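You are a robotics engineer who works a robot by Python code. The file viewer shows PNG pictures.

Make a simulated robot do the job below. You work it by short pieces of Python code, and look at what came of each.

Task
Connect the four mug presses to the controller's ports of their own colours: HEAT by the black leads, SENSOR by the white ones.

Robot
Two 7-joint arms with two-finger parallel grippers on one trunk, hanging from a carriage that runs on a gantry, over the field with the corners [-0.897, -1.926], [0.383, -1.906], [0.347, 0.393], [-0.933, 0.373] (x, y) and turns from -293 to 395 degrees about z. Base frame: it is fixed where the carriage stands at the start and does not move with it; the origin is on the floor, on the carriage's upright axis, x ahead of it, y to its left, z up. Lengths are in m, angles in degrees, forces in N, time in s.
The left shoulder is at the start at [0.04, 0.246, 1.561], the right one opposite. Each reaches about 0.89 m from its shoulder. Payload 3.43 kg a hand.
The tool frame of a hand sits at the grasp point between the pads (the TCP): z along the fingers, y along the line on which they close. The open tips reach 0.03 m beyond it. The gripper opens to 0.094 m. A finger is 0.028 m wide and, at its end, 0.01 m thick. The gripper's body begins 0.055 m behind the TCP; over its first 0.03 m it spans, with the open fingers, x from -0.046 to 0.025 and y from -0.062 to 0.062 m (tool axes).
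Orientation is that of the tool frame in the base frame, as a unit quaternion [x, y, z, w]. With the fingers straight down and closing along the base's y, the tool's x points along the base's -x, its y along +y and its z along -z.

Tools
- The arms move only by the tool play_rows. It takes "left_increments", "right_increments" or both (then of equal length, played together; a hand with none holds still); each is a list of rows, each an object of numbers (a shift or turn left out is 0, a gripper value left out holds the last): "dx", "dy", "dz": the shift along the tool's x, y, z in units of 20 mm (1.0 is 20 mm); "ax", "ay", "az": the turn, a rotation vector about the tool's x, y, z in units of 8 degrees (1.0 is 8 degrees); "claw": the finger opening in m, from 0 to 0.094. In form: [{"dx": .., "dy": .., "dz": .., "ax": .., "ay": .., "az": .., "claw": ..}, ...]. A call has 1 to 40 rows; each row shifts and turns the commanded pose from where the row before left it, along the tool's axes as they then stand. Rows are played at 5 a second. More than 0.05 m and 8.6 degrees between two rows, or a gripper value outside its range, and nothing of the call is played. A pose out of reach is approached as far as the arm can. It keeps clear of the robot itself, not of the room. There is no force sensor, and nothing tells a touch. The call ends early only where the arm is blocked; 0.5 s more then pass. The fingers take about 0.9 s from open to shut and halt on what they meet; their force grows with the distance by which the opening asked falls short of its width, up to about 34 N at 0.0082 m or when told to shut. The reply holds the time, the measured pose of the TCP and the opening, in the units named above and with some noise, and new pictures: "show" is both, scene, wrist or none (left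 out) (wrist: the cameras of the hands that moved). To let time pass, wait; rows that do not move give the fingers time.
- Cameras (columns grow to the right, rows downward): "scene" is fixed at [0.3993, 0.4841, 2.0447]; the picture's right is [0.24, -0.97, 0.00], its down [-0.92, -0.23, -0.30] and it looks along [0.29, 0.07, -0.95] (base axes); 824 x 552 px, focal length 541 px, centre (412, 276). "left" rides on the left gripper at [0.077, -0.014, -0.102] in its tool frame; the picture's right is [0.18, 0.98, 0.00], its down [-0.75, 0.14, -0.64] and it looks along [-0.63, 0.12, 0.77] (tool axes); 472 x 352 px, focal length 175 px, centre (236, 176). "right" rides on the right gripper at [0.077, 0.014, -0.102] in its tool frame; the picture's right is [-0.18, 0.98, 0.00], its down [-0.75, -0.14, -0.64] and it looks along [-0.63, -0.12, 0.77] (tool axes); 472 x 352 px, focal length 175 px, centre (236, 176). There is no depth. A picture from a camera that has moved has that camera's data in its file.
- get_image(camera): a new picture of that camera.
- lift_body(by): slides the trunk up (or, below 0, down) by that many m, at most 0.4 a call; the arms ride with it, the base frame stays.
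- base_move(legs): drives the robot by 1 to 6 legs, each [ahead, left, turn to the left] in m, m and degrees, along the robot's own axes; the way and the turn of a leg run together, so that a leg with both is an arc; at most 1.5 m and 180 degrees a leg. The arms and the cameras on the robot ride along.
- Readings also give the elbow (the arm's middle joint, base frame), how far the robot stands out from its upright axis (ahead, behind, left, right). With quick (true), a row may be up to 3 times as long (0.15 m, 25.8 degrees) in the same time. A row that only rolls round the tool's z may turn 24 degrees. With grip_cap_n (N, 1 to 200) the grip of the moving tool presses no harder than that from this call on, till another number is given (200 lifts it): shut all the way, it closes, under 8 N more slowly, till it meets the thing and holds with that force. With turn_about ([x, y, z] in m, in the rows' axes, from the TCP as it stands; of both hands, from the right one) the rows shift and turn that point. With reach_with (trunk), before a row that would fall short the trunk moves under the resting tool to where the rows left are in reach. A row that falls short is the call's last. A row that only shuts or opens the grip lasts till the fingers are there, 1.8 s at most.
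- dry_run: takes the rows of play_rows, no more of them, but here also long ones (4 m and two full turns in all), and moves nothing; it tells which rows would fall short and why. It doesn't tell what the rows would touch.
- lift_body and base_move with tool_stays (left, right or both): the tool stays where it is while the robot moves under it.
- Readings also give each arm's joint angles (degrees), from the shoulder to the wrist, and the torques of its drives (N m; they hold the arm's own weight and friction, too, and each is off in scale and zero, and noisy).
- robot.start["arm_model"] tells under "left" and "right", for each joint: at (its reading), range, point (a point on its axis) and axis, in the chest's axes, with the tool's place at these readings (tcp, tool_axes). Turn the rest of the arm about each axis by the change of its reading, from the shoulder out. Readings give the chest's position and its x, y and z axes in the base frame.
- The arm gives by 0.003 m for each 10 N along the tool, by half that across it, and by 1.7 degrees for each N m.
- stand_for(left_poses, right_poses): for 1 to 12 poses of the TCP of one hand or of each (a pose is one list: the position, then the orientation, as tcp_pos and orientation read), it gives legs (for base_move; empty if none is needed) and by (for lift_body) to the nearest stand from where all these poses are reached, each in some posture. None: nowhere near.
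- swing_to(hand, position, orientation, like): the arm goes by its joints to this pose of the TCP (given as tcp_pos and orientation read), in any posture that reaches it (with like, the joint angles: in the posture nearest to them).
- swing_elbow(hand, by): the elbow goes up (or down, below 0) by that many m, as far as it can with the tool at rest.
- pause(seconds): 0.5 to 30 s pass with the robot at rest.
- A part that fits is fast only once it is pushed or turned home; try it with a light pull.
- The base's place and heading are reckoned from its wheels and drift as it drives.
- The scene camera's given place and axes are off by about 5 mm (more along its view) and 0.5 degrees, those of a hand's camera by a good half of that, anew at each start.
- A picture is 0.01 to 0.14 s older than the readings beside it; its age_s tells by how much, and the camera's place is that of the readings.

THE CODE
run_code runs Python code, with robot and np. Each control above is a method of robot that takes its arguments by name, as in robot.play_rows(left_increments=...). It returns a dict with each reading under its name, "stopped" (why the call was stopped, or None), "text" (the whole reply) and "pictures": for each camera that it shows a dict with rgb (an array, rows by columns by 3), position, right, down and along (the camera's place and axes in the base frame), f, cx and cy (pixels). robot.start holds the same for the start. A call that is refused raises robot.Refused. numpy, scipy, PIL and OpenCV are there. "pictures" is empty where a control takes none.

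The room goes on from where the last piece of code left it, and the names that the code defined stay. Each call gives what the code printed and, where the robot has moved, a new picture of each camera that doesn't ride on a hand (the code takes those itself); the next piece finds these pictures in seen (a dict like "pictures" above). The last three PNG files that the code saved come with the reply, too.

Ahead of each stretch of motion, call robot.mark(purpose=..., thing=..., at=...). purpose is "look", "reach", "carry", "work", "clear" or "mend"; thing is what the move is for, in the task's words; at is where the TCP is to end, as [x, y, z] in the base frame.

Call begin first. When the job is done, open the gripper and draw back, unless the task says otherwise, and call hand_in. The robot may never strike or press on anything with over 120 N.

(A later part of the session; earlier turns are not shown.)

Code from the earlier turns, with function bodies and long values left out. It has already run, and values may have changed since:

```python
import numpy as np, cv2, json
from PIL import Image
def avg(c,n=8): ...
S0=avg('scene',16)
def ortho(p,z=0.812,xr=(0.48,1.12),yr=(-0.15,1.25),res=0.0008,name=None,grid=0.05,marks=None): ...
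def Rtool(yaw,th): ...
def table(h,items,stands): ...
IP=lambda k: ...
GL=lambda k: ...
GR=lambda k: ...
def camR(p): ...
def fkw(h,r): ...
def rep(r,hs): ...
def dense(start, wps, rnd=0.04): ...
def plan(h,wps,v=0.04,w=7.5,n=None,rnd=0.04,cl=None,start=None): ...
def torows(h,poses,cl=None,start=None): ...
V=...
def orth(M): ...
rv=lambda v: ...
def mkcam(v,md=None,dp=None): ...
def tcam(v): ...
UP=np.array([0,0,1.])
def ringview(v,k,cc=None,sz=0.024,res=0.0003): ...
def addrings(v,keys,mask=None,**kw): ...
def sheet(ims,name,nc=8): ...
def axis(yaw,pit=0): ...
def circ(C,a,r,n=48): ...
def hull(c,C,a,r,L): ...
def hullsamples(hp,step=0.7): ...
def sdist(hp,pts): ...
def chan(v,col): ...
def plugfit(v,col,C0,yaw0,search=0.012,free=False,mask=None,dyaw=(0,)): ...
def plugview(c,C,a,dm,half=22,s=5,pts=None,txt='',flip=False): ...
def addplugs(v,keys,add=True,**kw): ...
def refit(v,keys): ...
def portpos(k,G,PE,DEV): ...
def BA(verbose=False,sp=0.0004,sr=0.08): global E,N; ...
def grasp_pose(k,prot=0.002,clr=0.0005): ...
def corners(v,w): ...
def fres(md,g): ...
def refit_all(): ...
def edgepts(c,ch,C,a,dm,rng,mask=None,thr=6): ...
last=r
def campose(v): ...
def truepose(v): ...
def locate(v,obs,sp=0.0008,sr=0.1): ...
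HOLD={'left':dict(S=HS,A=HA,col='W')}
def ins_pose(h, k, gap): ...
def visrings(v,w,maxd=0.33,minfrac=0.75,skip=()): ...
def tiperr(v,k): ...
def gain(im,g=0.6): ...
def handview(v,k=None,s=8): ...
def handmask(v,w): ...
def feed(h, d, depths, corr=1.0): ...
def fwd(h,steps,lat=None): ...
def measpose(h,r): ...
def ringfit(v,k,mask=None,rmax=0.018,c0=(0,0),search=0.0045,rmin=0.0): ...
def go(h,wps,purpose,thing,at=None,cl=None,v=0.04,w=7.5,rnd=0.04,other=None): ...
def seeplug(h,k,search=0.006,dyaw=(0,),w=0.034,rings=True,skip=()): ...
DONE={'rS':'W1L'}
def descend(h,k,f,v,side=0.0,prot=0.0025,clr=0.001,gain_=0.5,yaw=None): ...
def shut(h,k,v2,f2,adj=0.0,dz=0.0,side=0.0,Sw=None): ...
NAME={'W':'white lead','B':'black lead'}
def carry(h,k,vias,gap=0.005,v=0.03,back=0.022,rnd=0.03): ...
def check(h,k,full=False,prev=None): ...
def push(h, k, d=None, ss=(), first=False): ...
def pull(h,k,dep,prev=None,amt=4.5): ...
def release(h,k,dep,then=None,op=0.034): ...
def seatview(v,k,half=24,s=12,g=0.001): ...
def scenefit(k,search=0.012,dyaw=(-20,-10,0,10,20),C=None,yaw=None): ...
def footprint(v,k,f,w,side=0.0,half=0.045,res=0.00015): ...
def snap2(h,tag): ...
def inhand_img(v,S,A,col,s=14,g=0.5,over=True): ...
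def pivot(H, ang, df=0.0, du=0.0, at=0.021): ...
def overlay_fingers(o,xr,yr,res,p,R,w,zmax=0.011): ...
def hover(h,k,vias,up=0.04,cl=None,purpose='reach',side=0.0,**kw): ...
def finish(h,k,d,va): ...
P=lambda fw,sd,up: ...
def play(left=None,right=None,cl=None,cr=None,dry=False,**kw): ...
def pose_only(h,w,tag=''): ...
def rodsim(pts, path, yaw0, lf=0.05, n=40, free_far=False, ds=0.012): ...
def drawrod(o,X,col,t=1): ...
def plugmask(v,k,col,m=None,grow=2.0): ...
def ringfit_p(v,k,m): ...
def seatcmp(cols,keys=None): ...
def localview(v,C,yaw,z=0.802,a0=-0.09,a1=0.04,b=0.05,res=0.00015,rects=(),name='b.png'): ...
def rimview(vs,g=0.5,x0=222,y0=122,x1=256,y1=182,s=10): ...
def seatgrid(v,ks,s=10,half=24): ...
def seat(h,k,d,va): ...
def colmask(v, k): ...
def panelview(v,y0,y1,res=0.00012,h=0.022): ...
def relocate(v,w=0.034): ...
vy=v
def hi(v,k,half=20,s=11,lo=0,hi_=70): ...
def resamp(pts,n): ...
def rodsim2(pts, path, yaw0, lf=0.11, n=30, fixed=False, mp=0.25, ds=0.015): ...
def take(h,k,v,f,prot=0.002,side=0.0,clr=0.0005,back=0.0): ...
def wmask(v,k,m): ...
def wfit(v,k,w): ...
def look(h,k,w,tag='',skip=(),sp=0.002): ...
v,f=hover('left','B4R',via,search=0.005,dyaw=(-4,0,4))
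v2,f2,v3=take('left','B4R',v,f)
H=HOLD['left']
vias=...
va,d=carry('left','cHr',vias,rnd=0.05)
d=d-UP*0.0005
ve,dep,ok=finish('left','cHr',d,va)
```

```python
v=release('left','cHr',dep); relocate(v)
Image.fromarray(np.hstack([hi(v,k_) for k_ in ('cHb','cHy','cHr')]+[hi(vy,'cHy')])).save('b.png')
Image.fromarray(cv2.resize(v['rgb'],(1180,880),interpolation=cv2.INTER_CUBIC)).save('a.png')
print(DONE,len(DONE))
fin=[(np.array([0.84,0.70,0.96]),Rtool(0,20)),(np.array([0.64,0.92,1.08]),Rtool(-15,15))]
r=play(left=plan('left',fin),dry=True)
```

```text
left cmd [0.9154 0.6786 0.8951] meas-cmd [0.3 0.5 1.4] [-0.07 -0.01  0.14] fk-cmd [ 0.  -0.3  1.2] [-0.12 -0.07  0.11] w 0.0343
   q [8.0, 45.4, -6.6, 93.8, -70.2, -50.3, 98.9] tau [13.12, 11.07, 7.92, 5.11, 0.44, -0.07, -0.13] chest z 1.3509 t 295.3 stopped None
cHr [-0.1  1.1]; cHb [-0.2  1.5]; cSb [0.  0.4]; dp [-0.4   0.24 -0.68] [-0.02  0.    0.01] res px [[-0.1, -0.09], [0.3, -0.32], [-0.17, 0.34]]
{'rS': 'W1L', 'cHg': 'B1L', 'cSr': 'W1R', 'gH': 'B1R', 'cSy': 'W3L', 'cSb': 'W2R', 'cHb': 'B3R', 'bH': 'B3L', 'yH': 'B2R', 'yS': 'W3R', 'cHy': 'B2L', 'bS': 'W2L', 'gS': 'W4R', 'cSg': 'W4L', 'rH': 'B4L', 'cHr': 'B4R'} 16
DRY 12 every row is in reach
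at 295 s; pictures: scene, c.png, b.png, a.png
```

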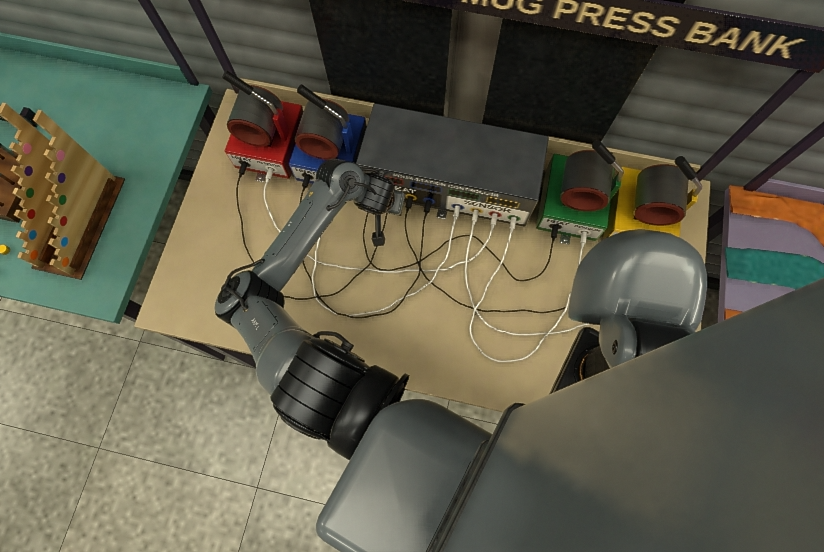

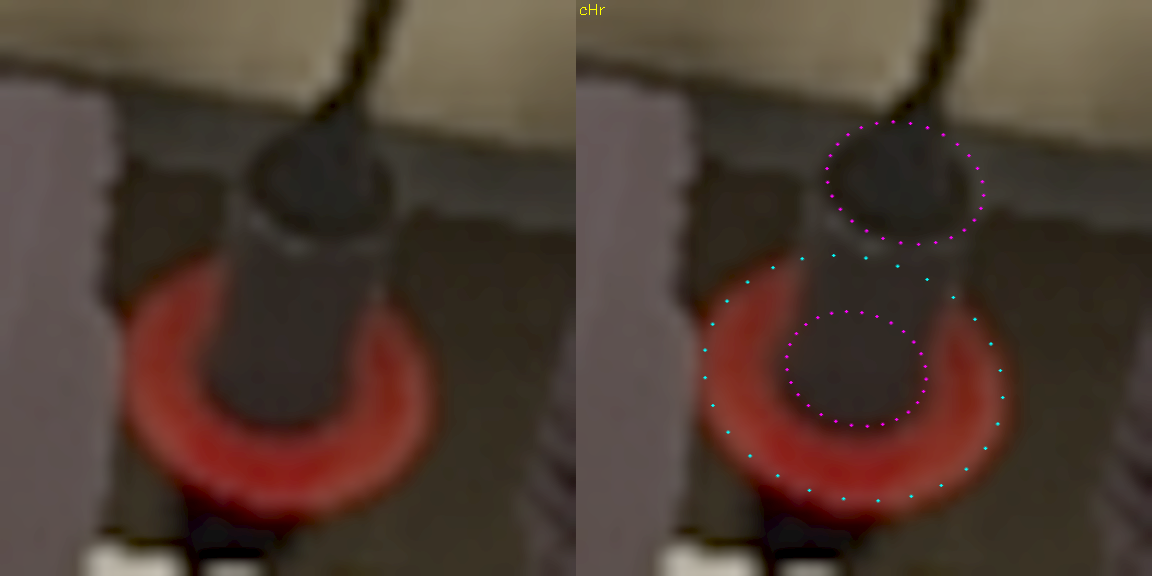

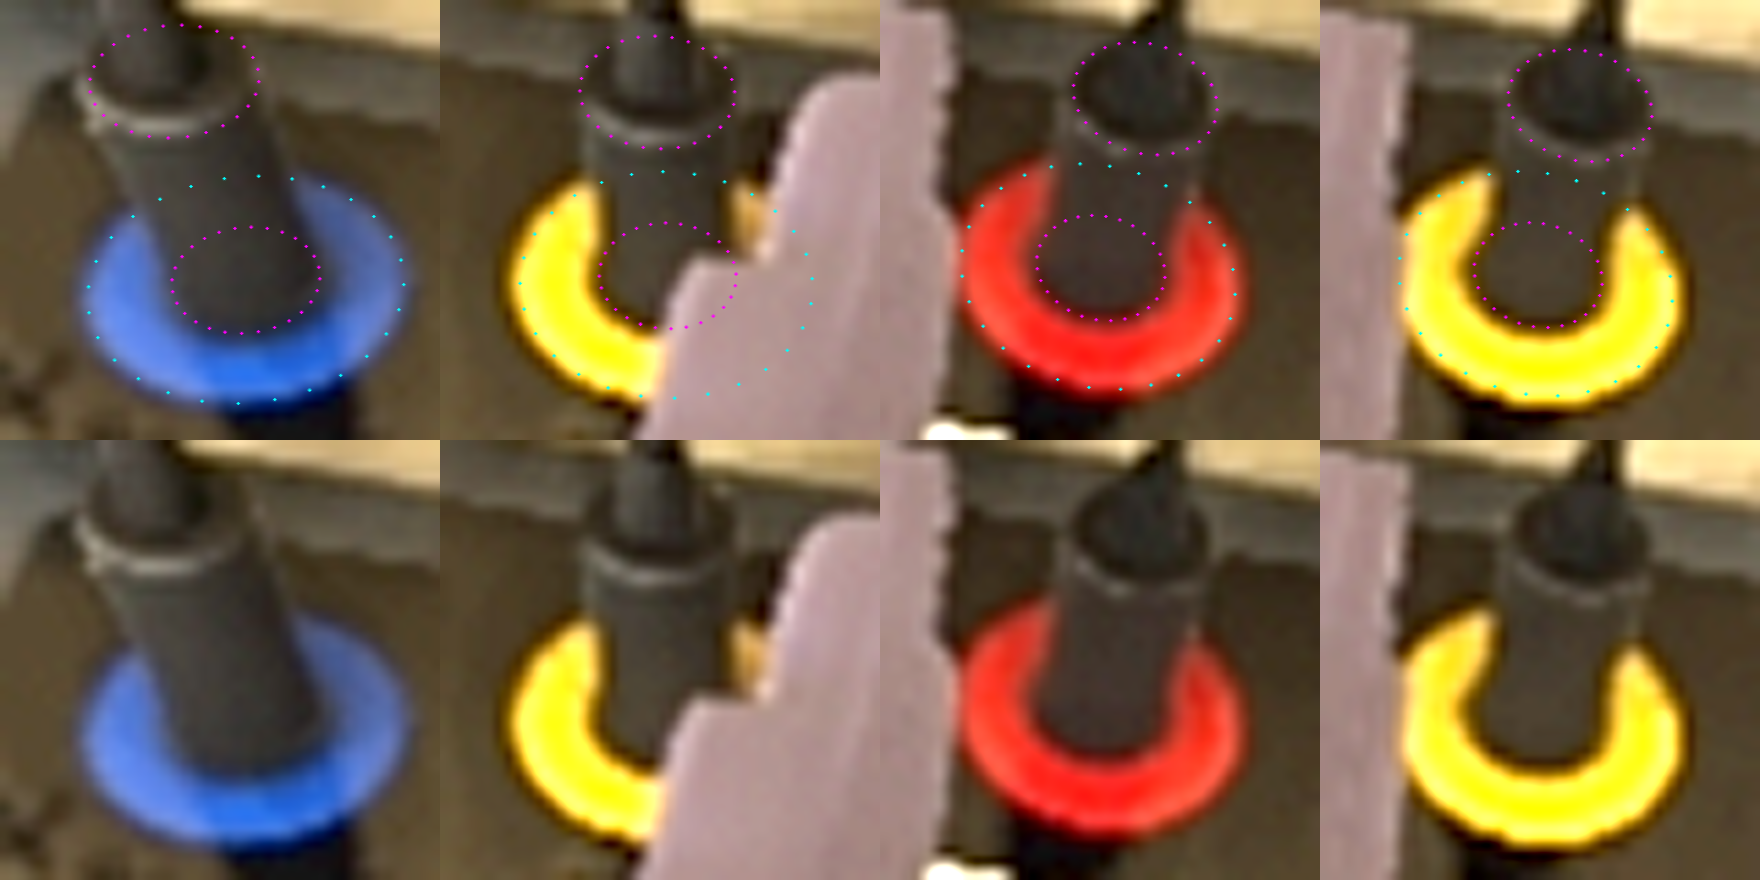

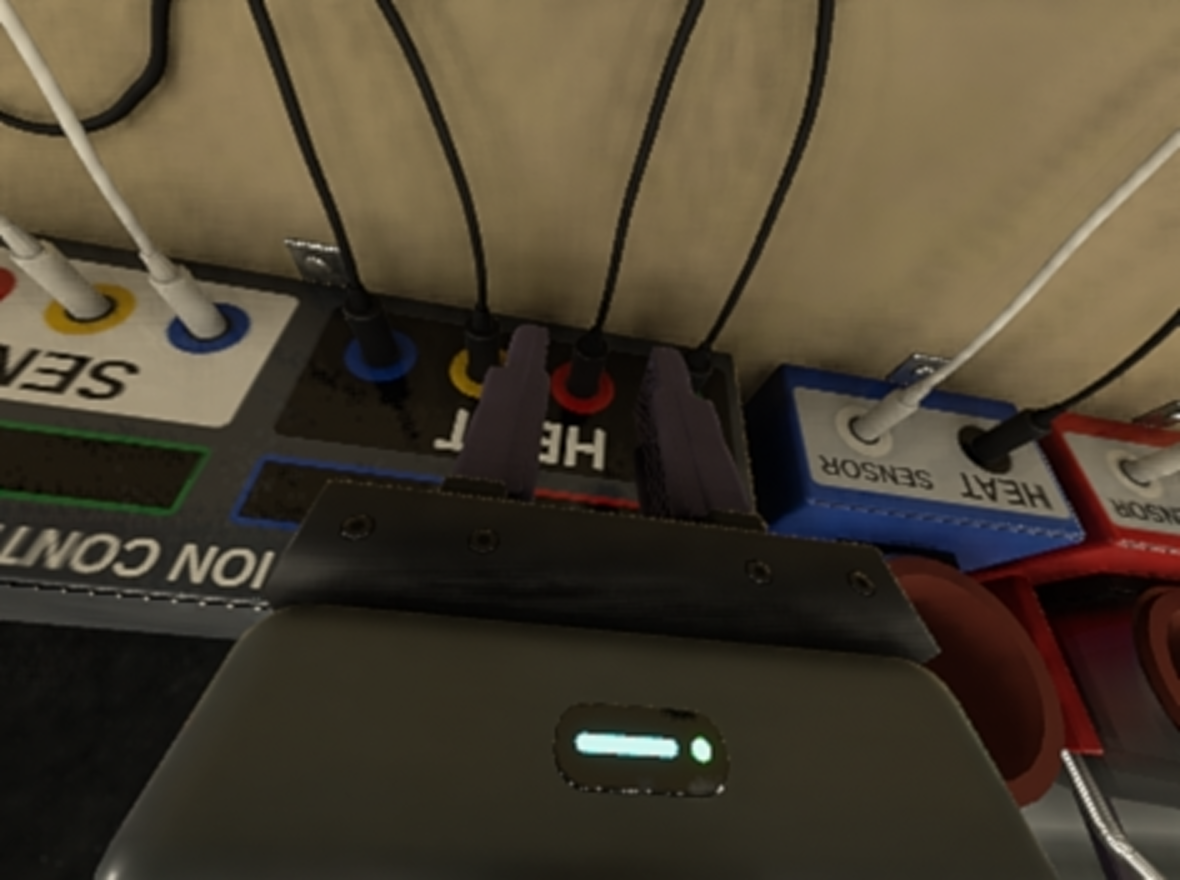

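```python
fin=[(np.array([0.85,0.68,0.945]),Rtool(0,20)),(np.array([0.60,0.70,1.03]),Rtool(0,15))]
r=go('left',fin,'clear',NAME['B'],cl={3:0.08})
S1=avg('scene',8); S1['h']='scene'
ortho(mkcam(S1),z=0.803,name='a.png',grid=0)
vf=snap2('left','final')
ortho(mkcam(vf),z=0.803,name='b.png',grid=0)
Image.fromarray(cv2.resize(vf['rgb'][::-1,::-1],(1416,1056),interpolation=cv2.INTER_CUBIC)).save('c.png')
print(last['left_grip_width'],last['right_grip_width'],last['left_tcp_pos'],last['right_tcp_pos'])
```

```text
DRY 10 left hand would fall short: row 7, 8, 9, 10 (row 7: joint 4, 5 at its end (1 is at the shoulder); short by 0.004 m and 0.0 degrees; the last pose is in reach with the trunk moved by 0.1 m; with reach_with the robot looks for a place from which the rows are in reach)
0.0343 0.0337 [0.9157, 0.6791, 0.8965] [0.694, -0.1367, 0.9856]
at 295 s; pictures: scene, a.png, b.png, c.png
```

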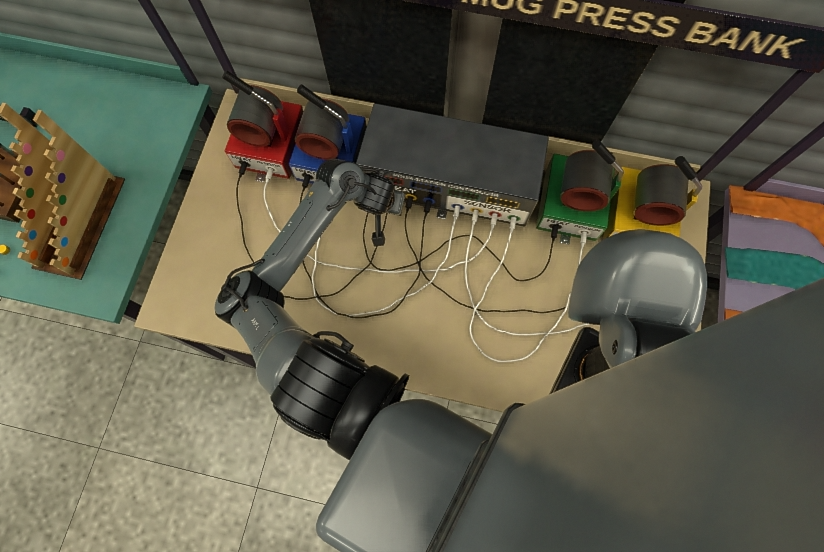

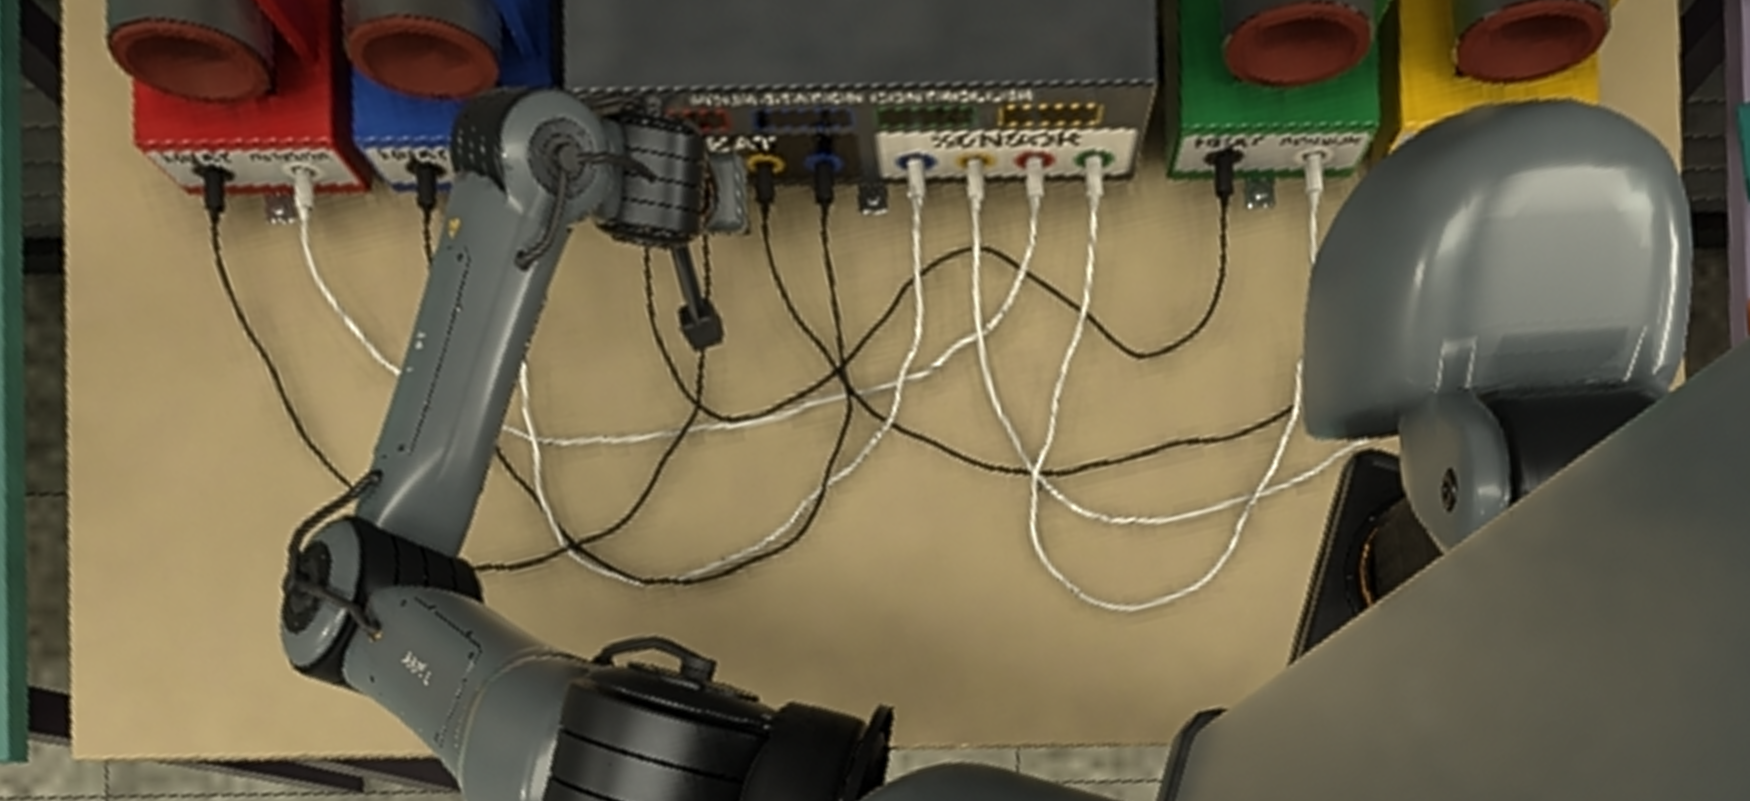

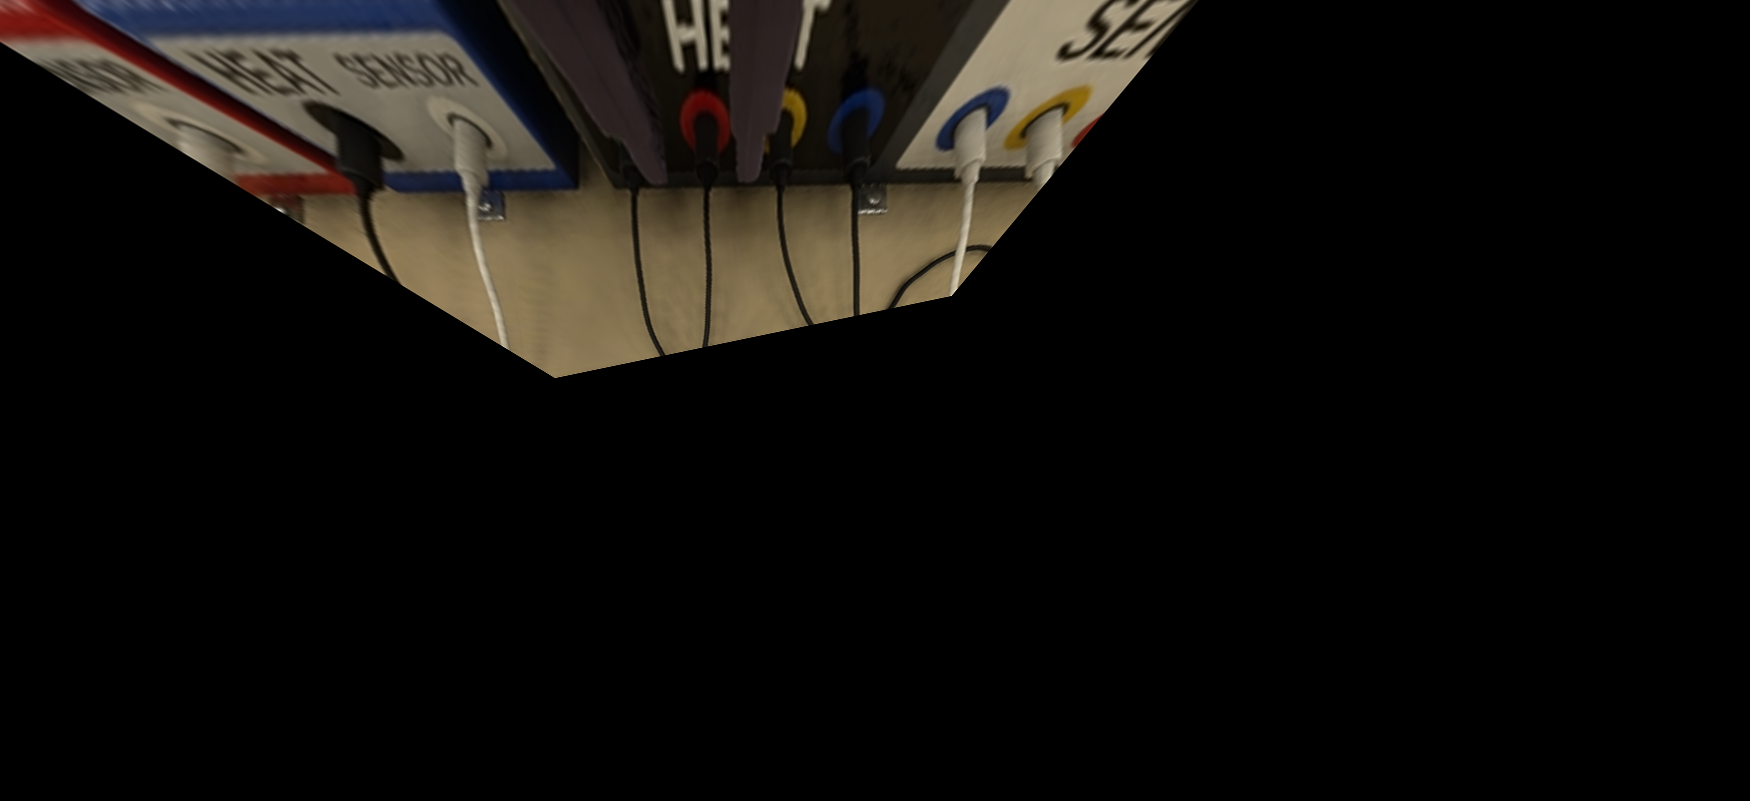

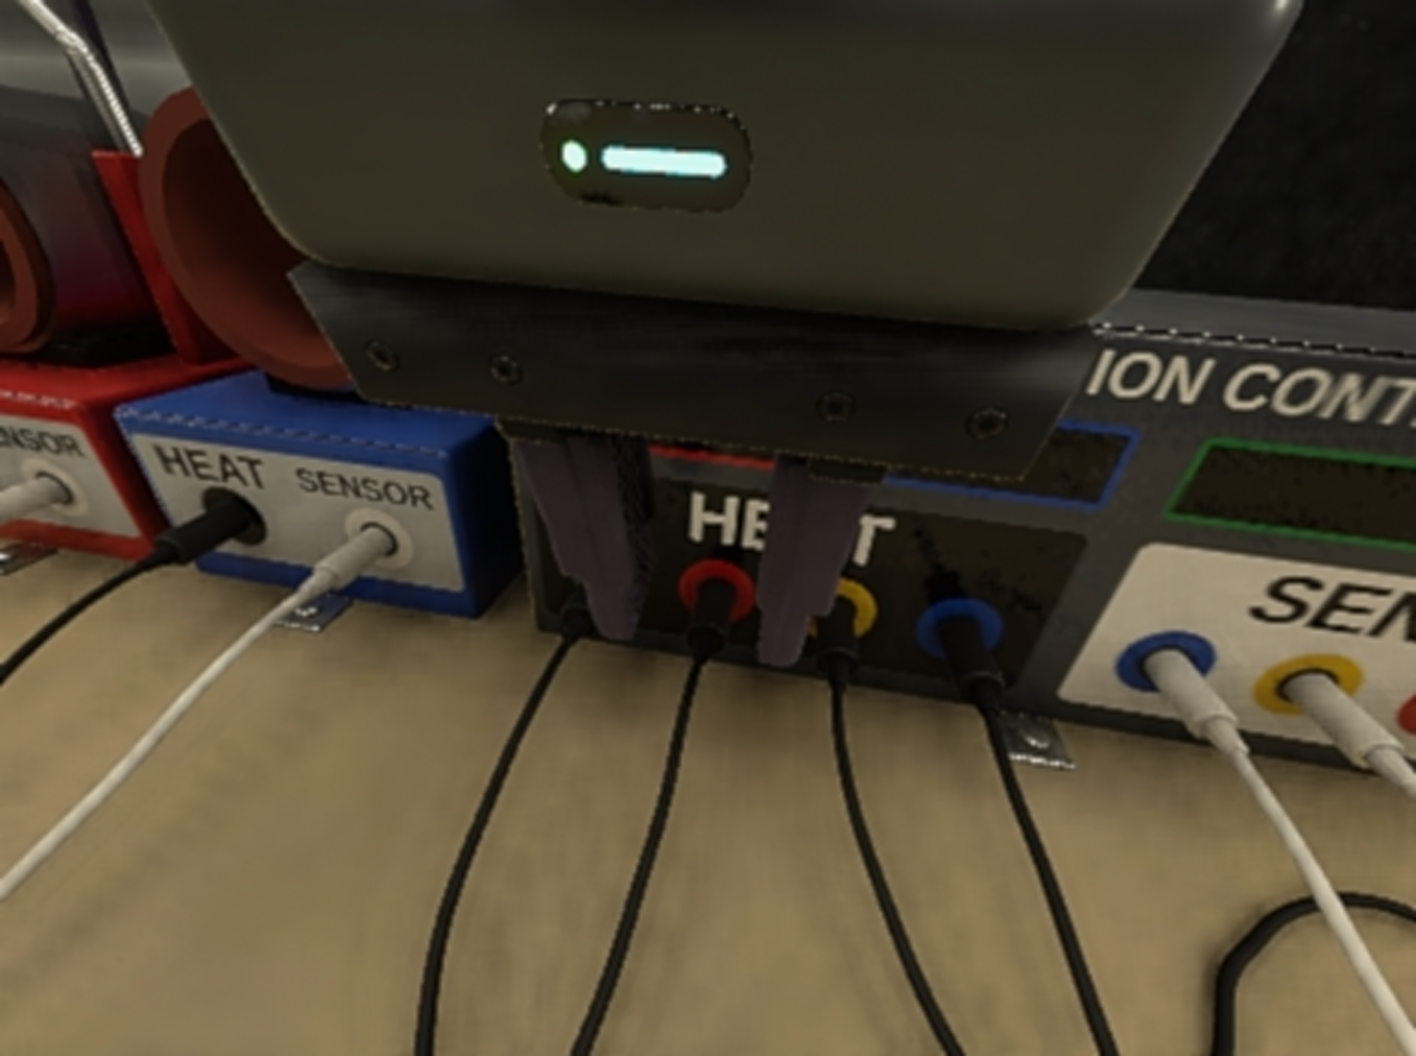

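```python
fin=[(np.array([0.84,0.70,0.96]),Rtool(0,20)),(np.array([0.64,0.92,1.08]),Rtool(-15,15))]
r=go('left',fin,'clear',NAME['B'],cl={3:0.08})
S1=avg('scene',8); S1['h']='scene'
ortho(mkcam(S1),z=0.803,name='a.png',grid=0)
vf=snap2('left','final')
Image.fromarray(cv2.resize(vf['rgb'][::-1,::-1],(1416,1056),interpolation=cv2.INTER_CUBIC)).save('c.png')
Image.fromarray(np.hstack([S0['rgb'],S1['rgb']])).save('b.png')
print(last['left_grip_width'],last['right_grip_width'],last['left_tcp_pos'],last['right_tcp_pos'])
```

```text
DRY 12 every row is in reach
left cmd [0.64 0.92 1.08] meas-cmd [3.4 0.5 1.6] [-0.17 -0.16  0.26] fk-cmd [ 1.3 -0.5  1.2] [-0.14 -0.24  0.2 ] w 0.0801
   q [36.3, 139.8, -85.0, 128.0, -24.8, 12.1, 89.3] tau [-2.97, 11.44, 6.63, -2.81, 0.4, -0.09, -0.11] chest z 1.3495 t 299.5 stopped None
0.0801 0.0337 [0.6434, 0.9205, 1.0816] [0.6939, -0.1368, 0.9857]
at 299 s; pictures: scene, a.png, c.png, b.png
```

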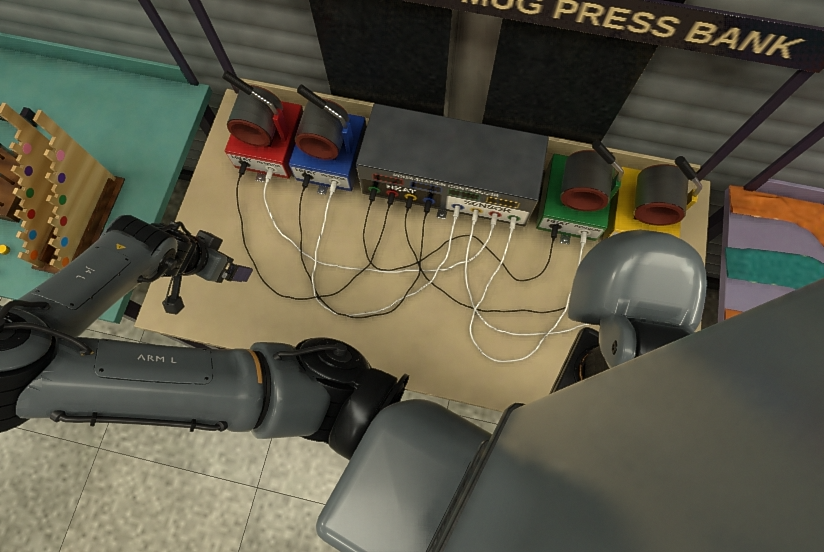

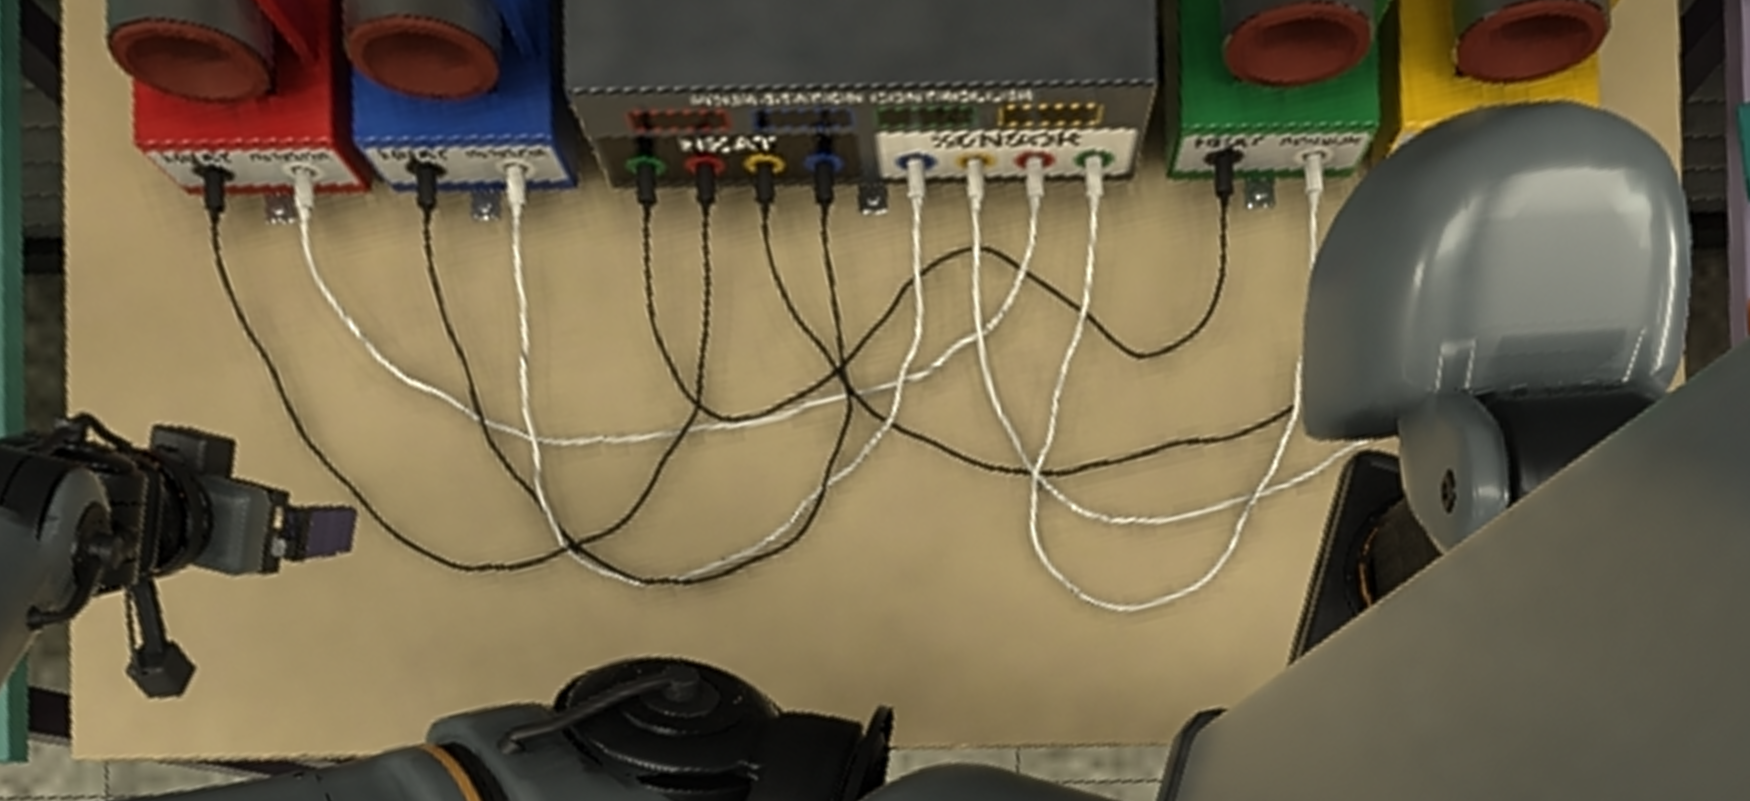

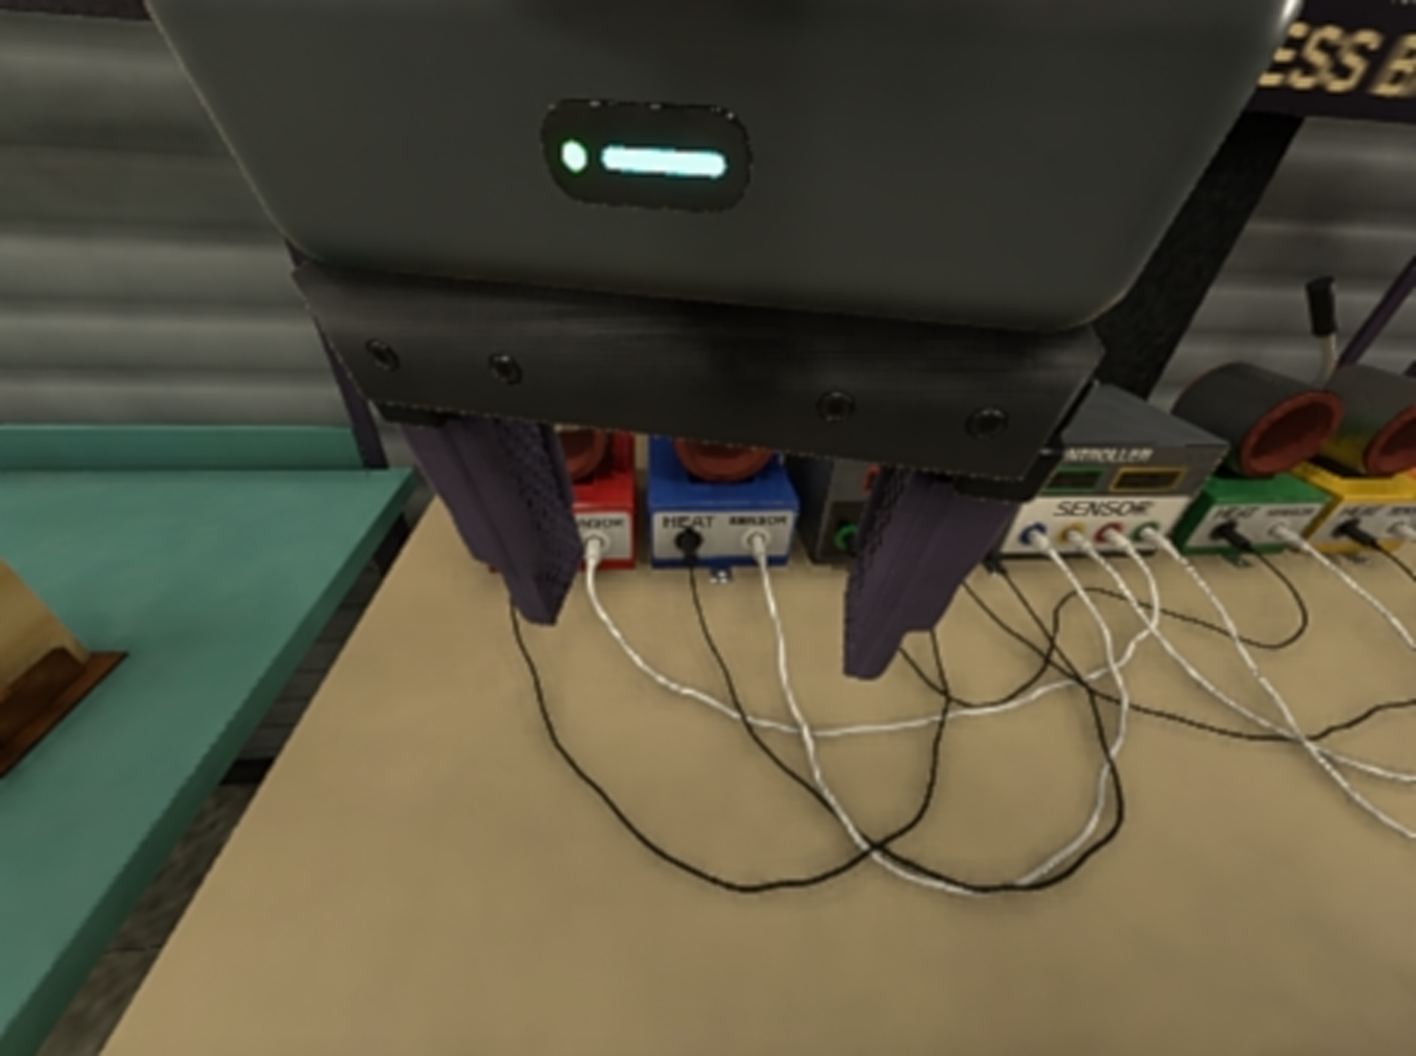

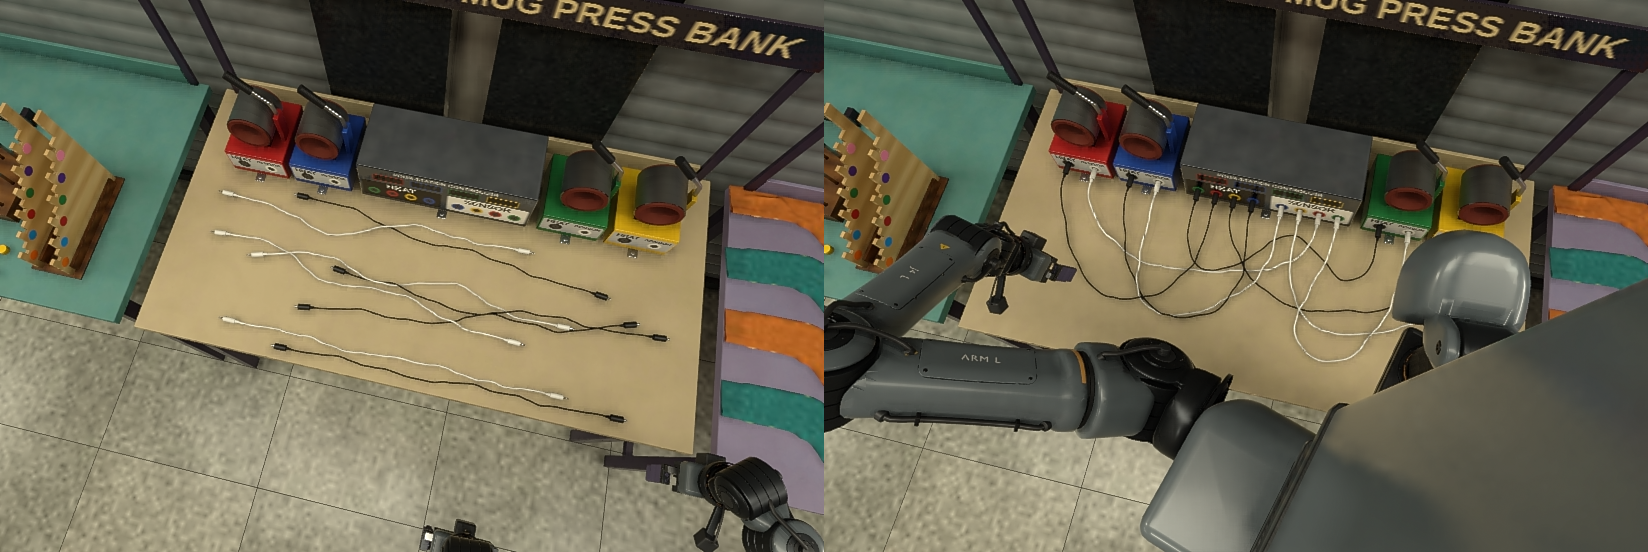

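Request:
hand_in()

```text
Handed in.
```

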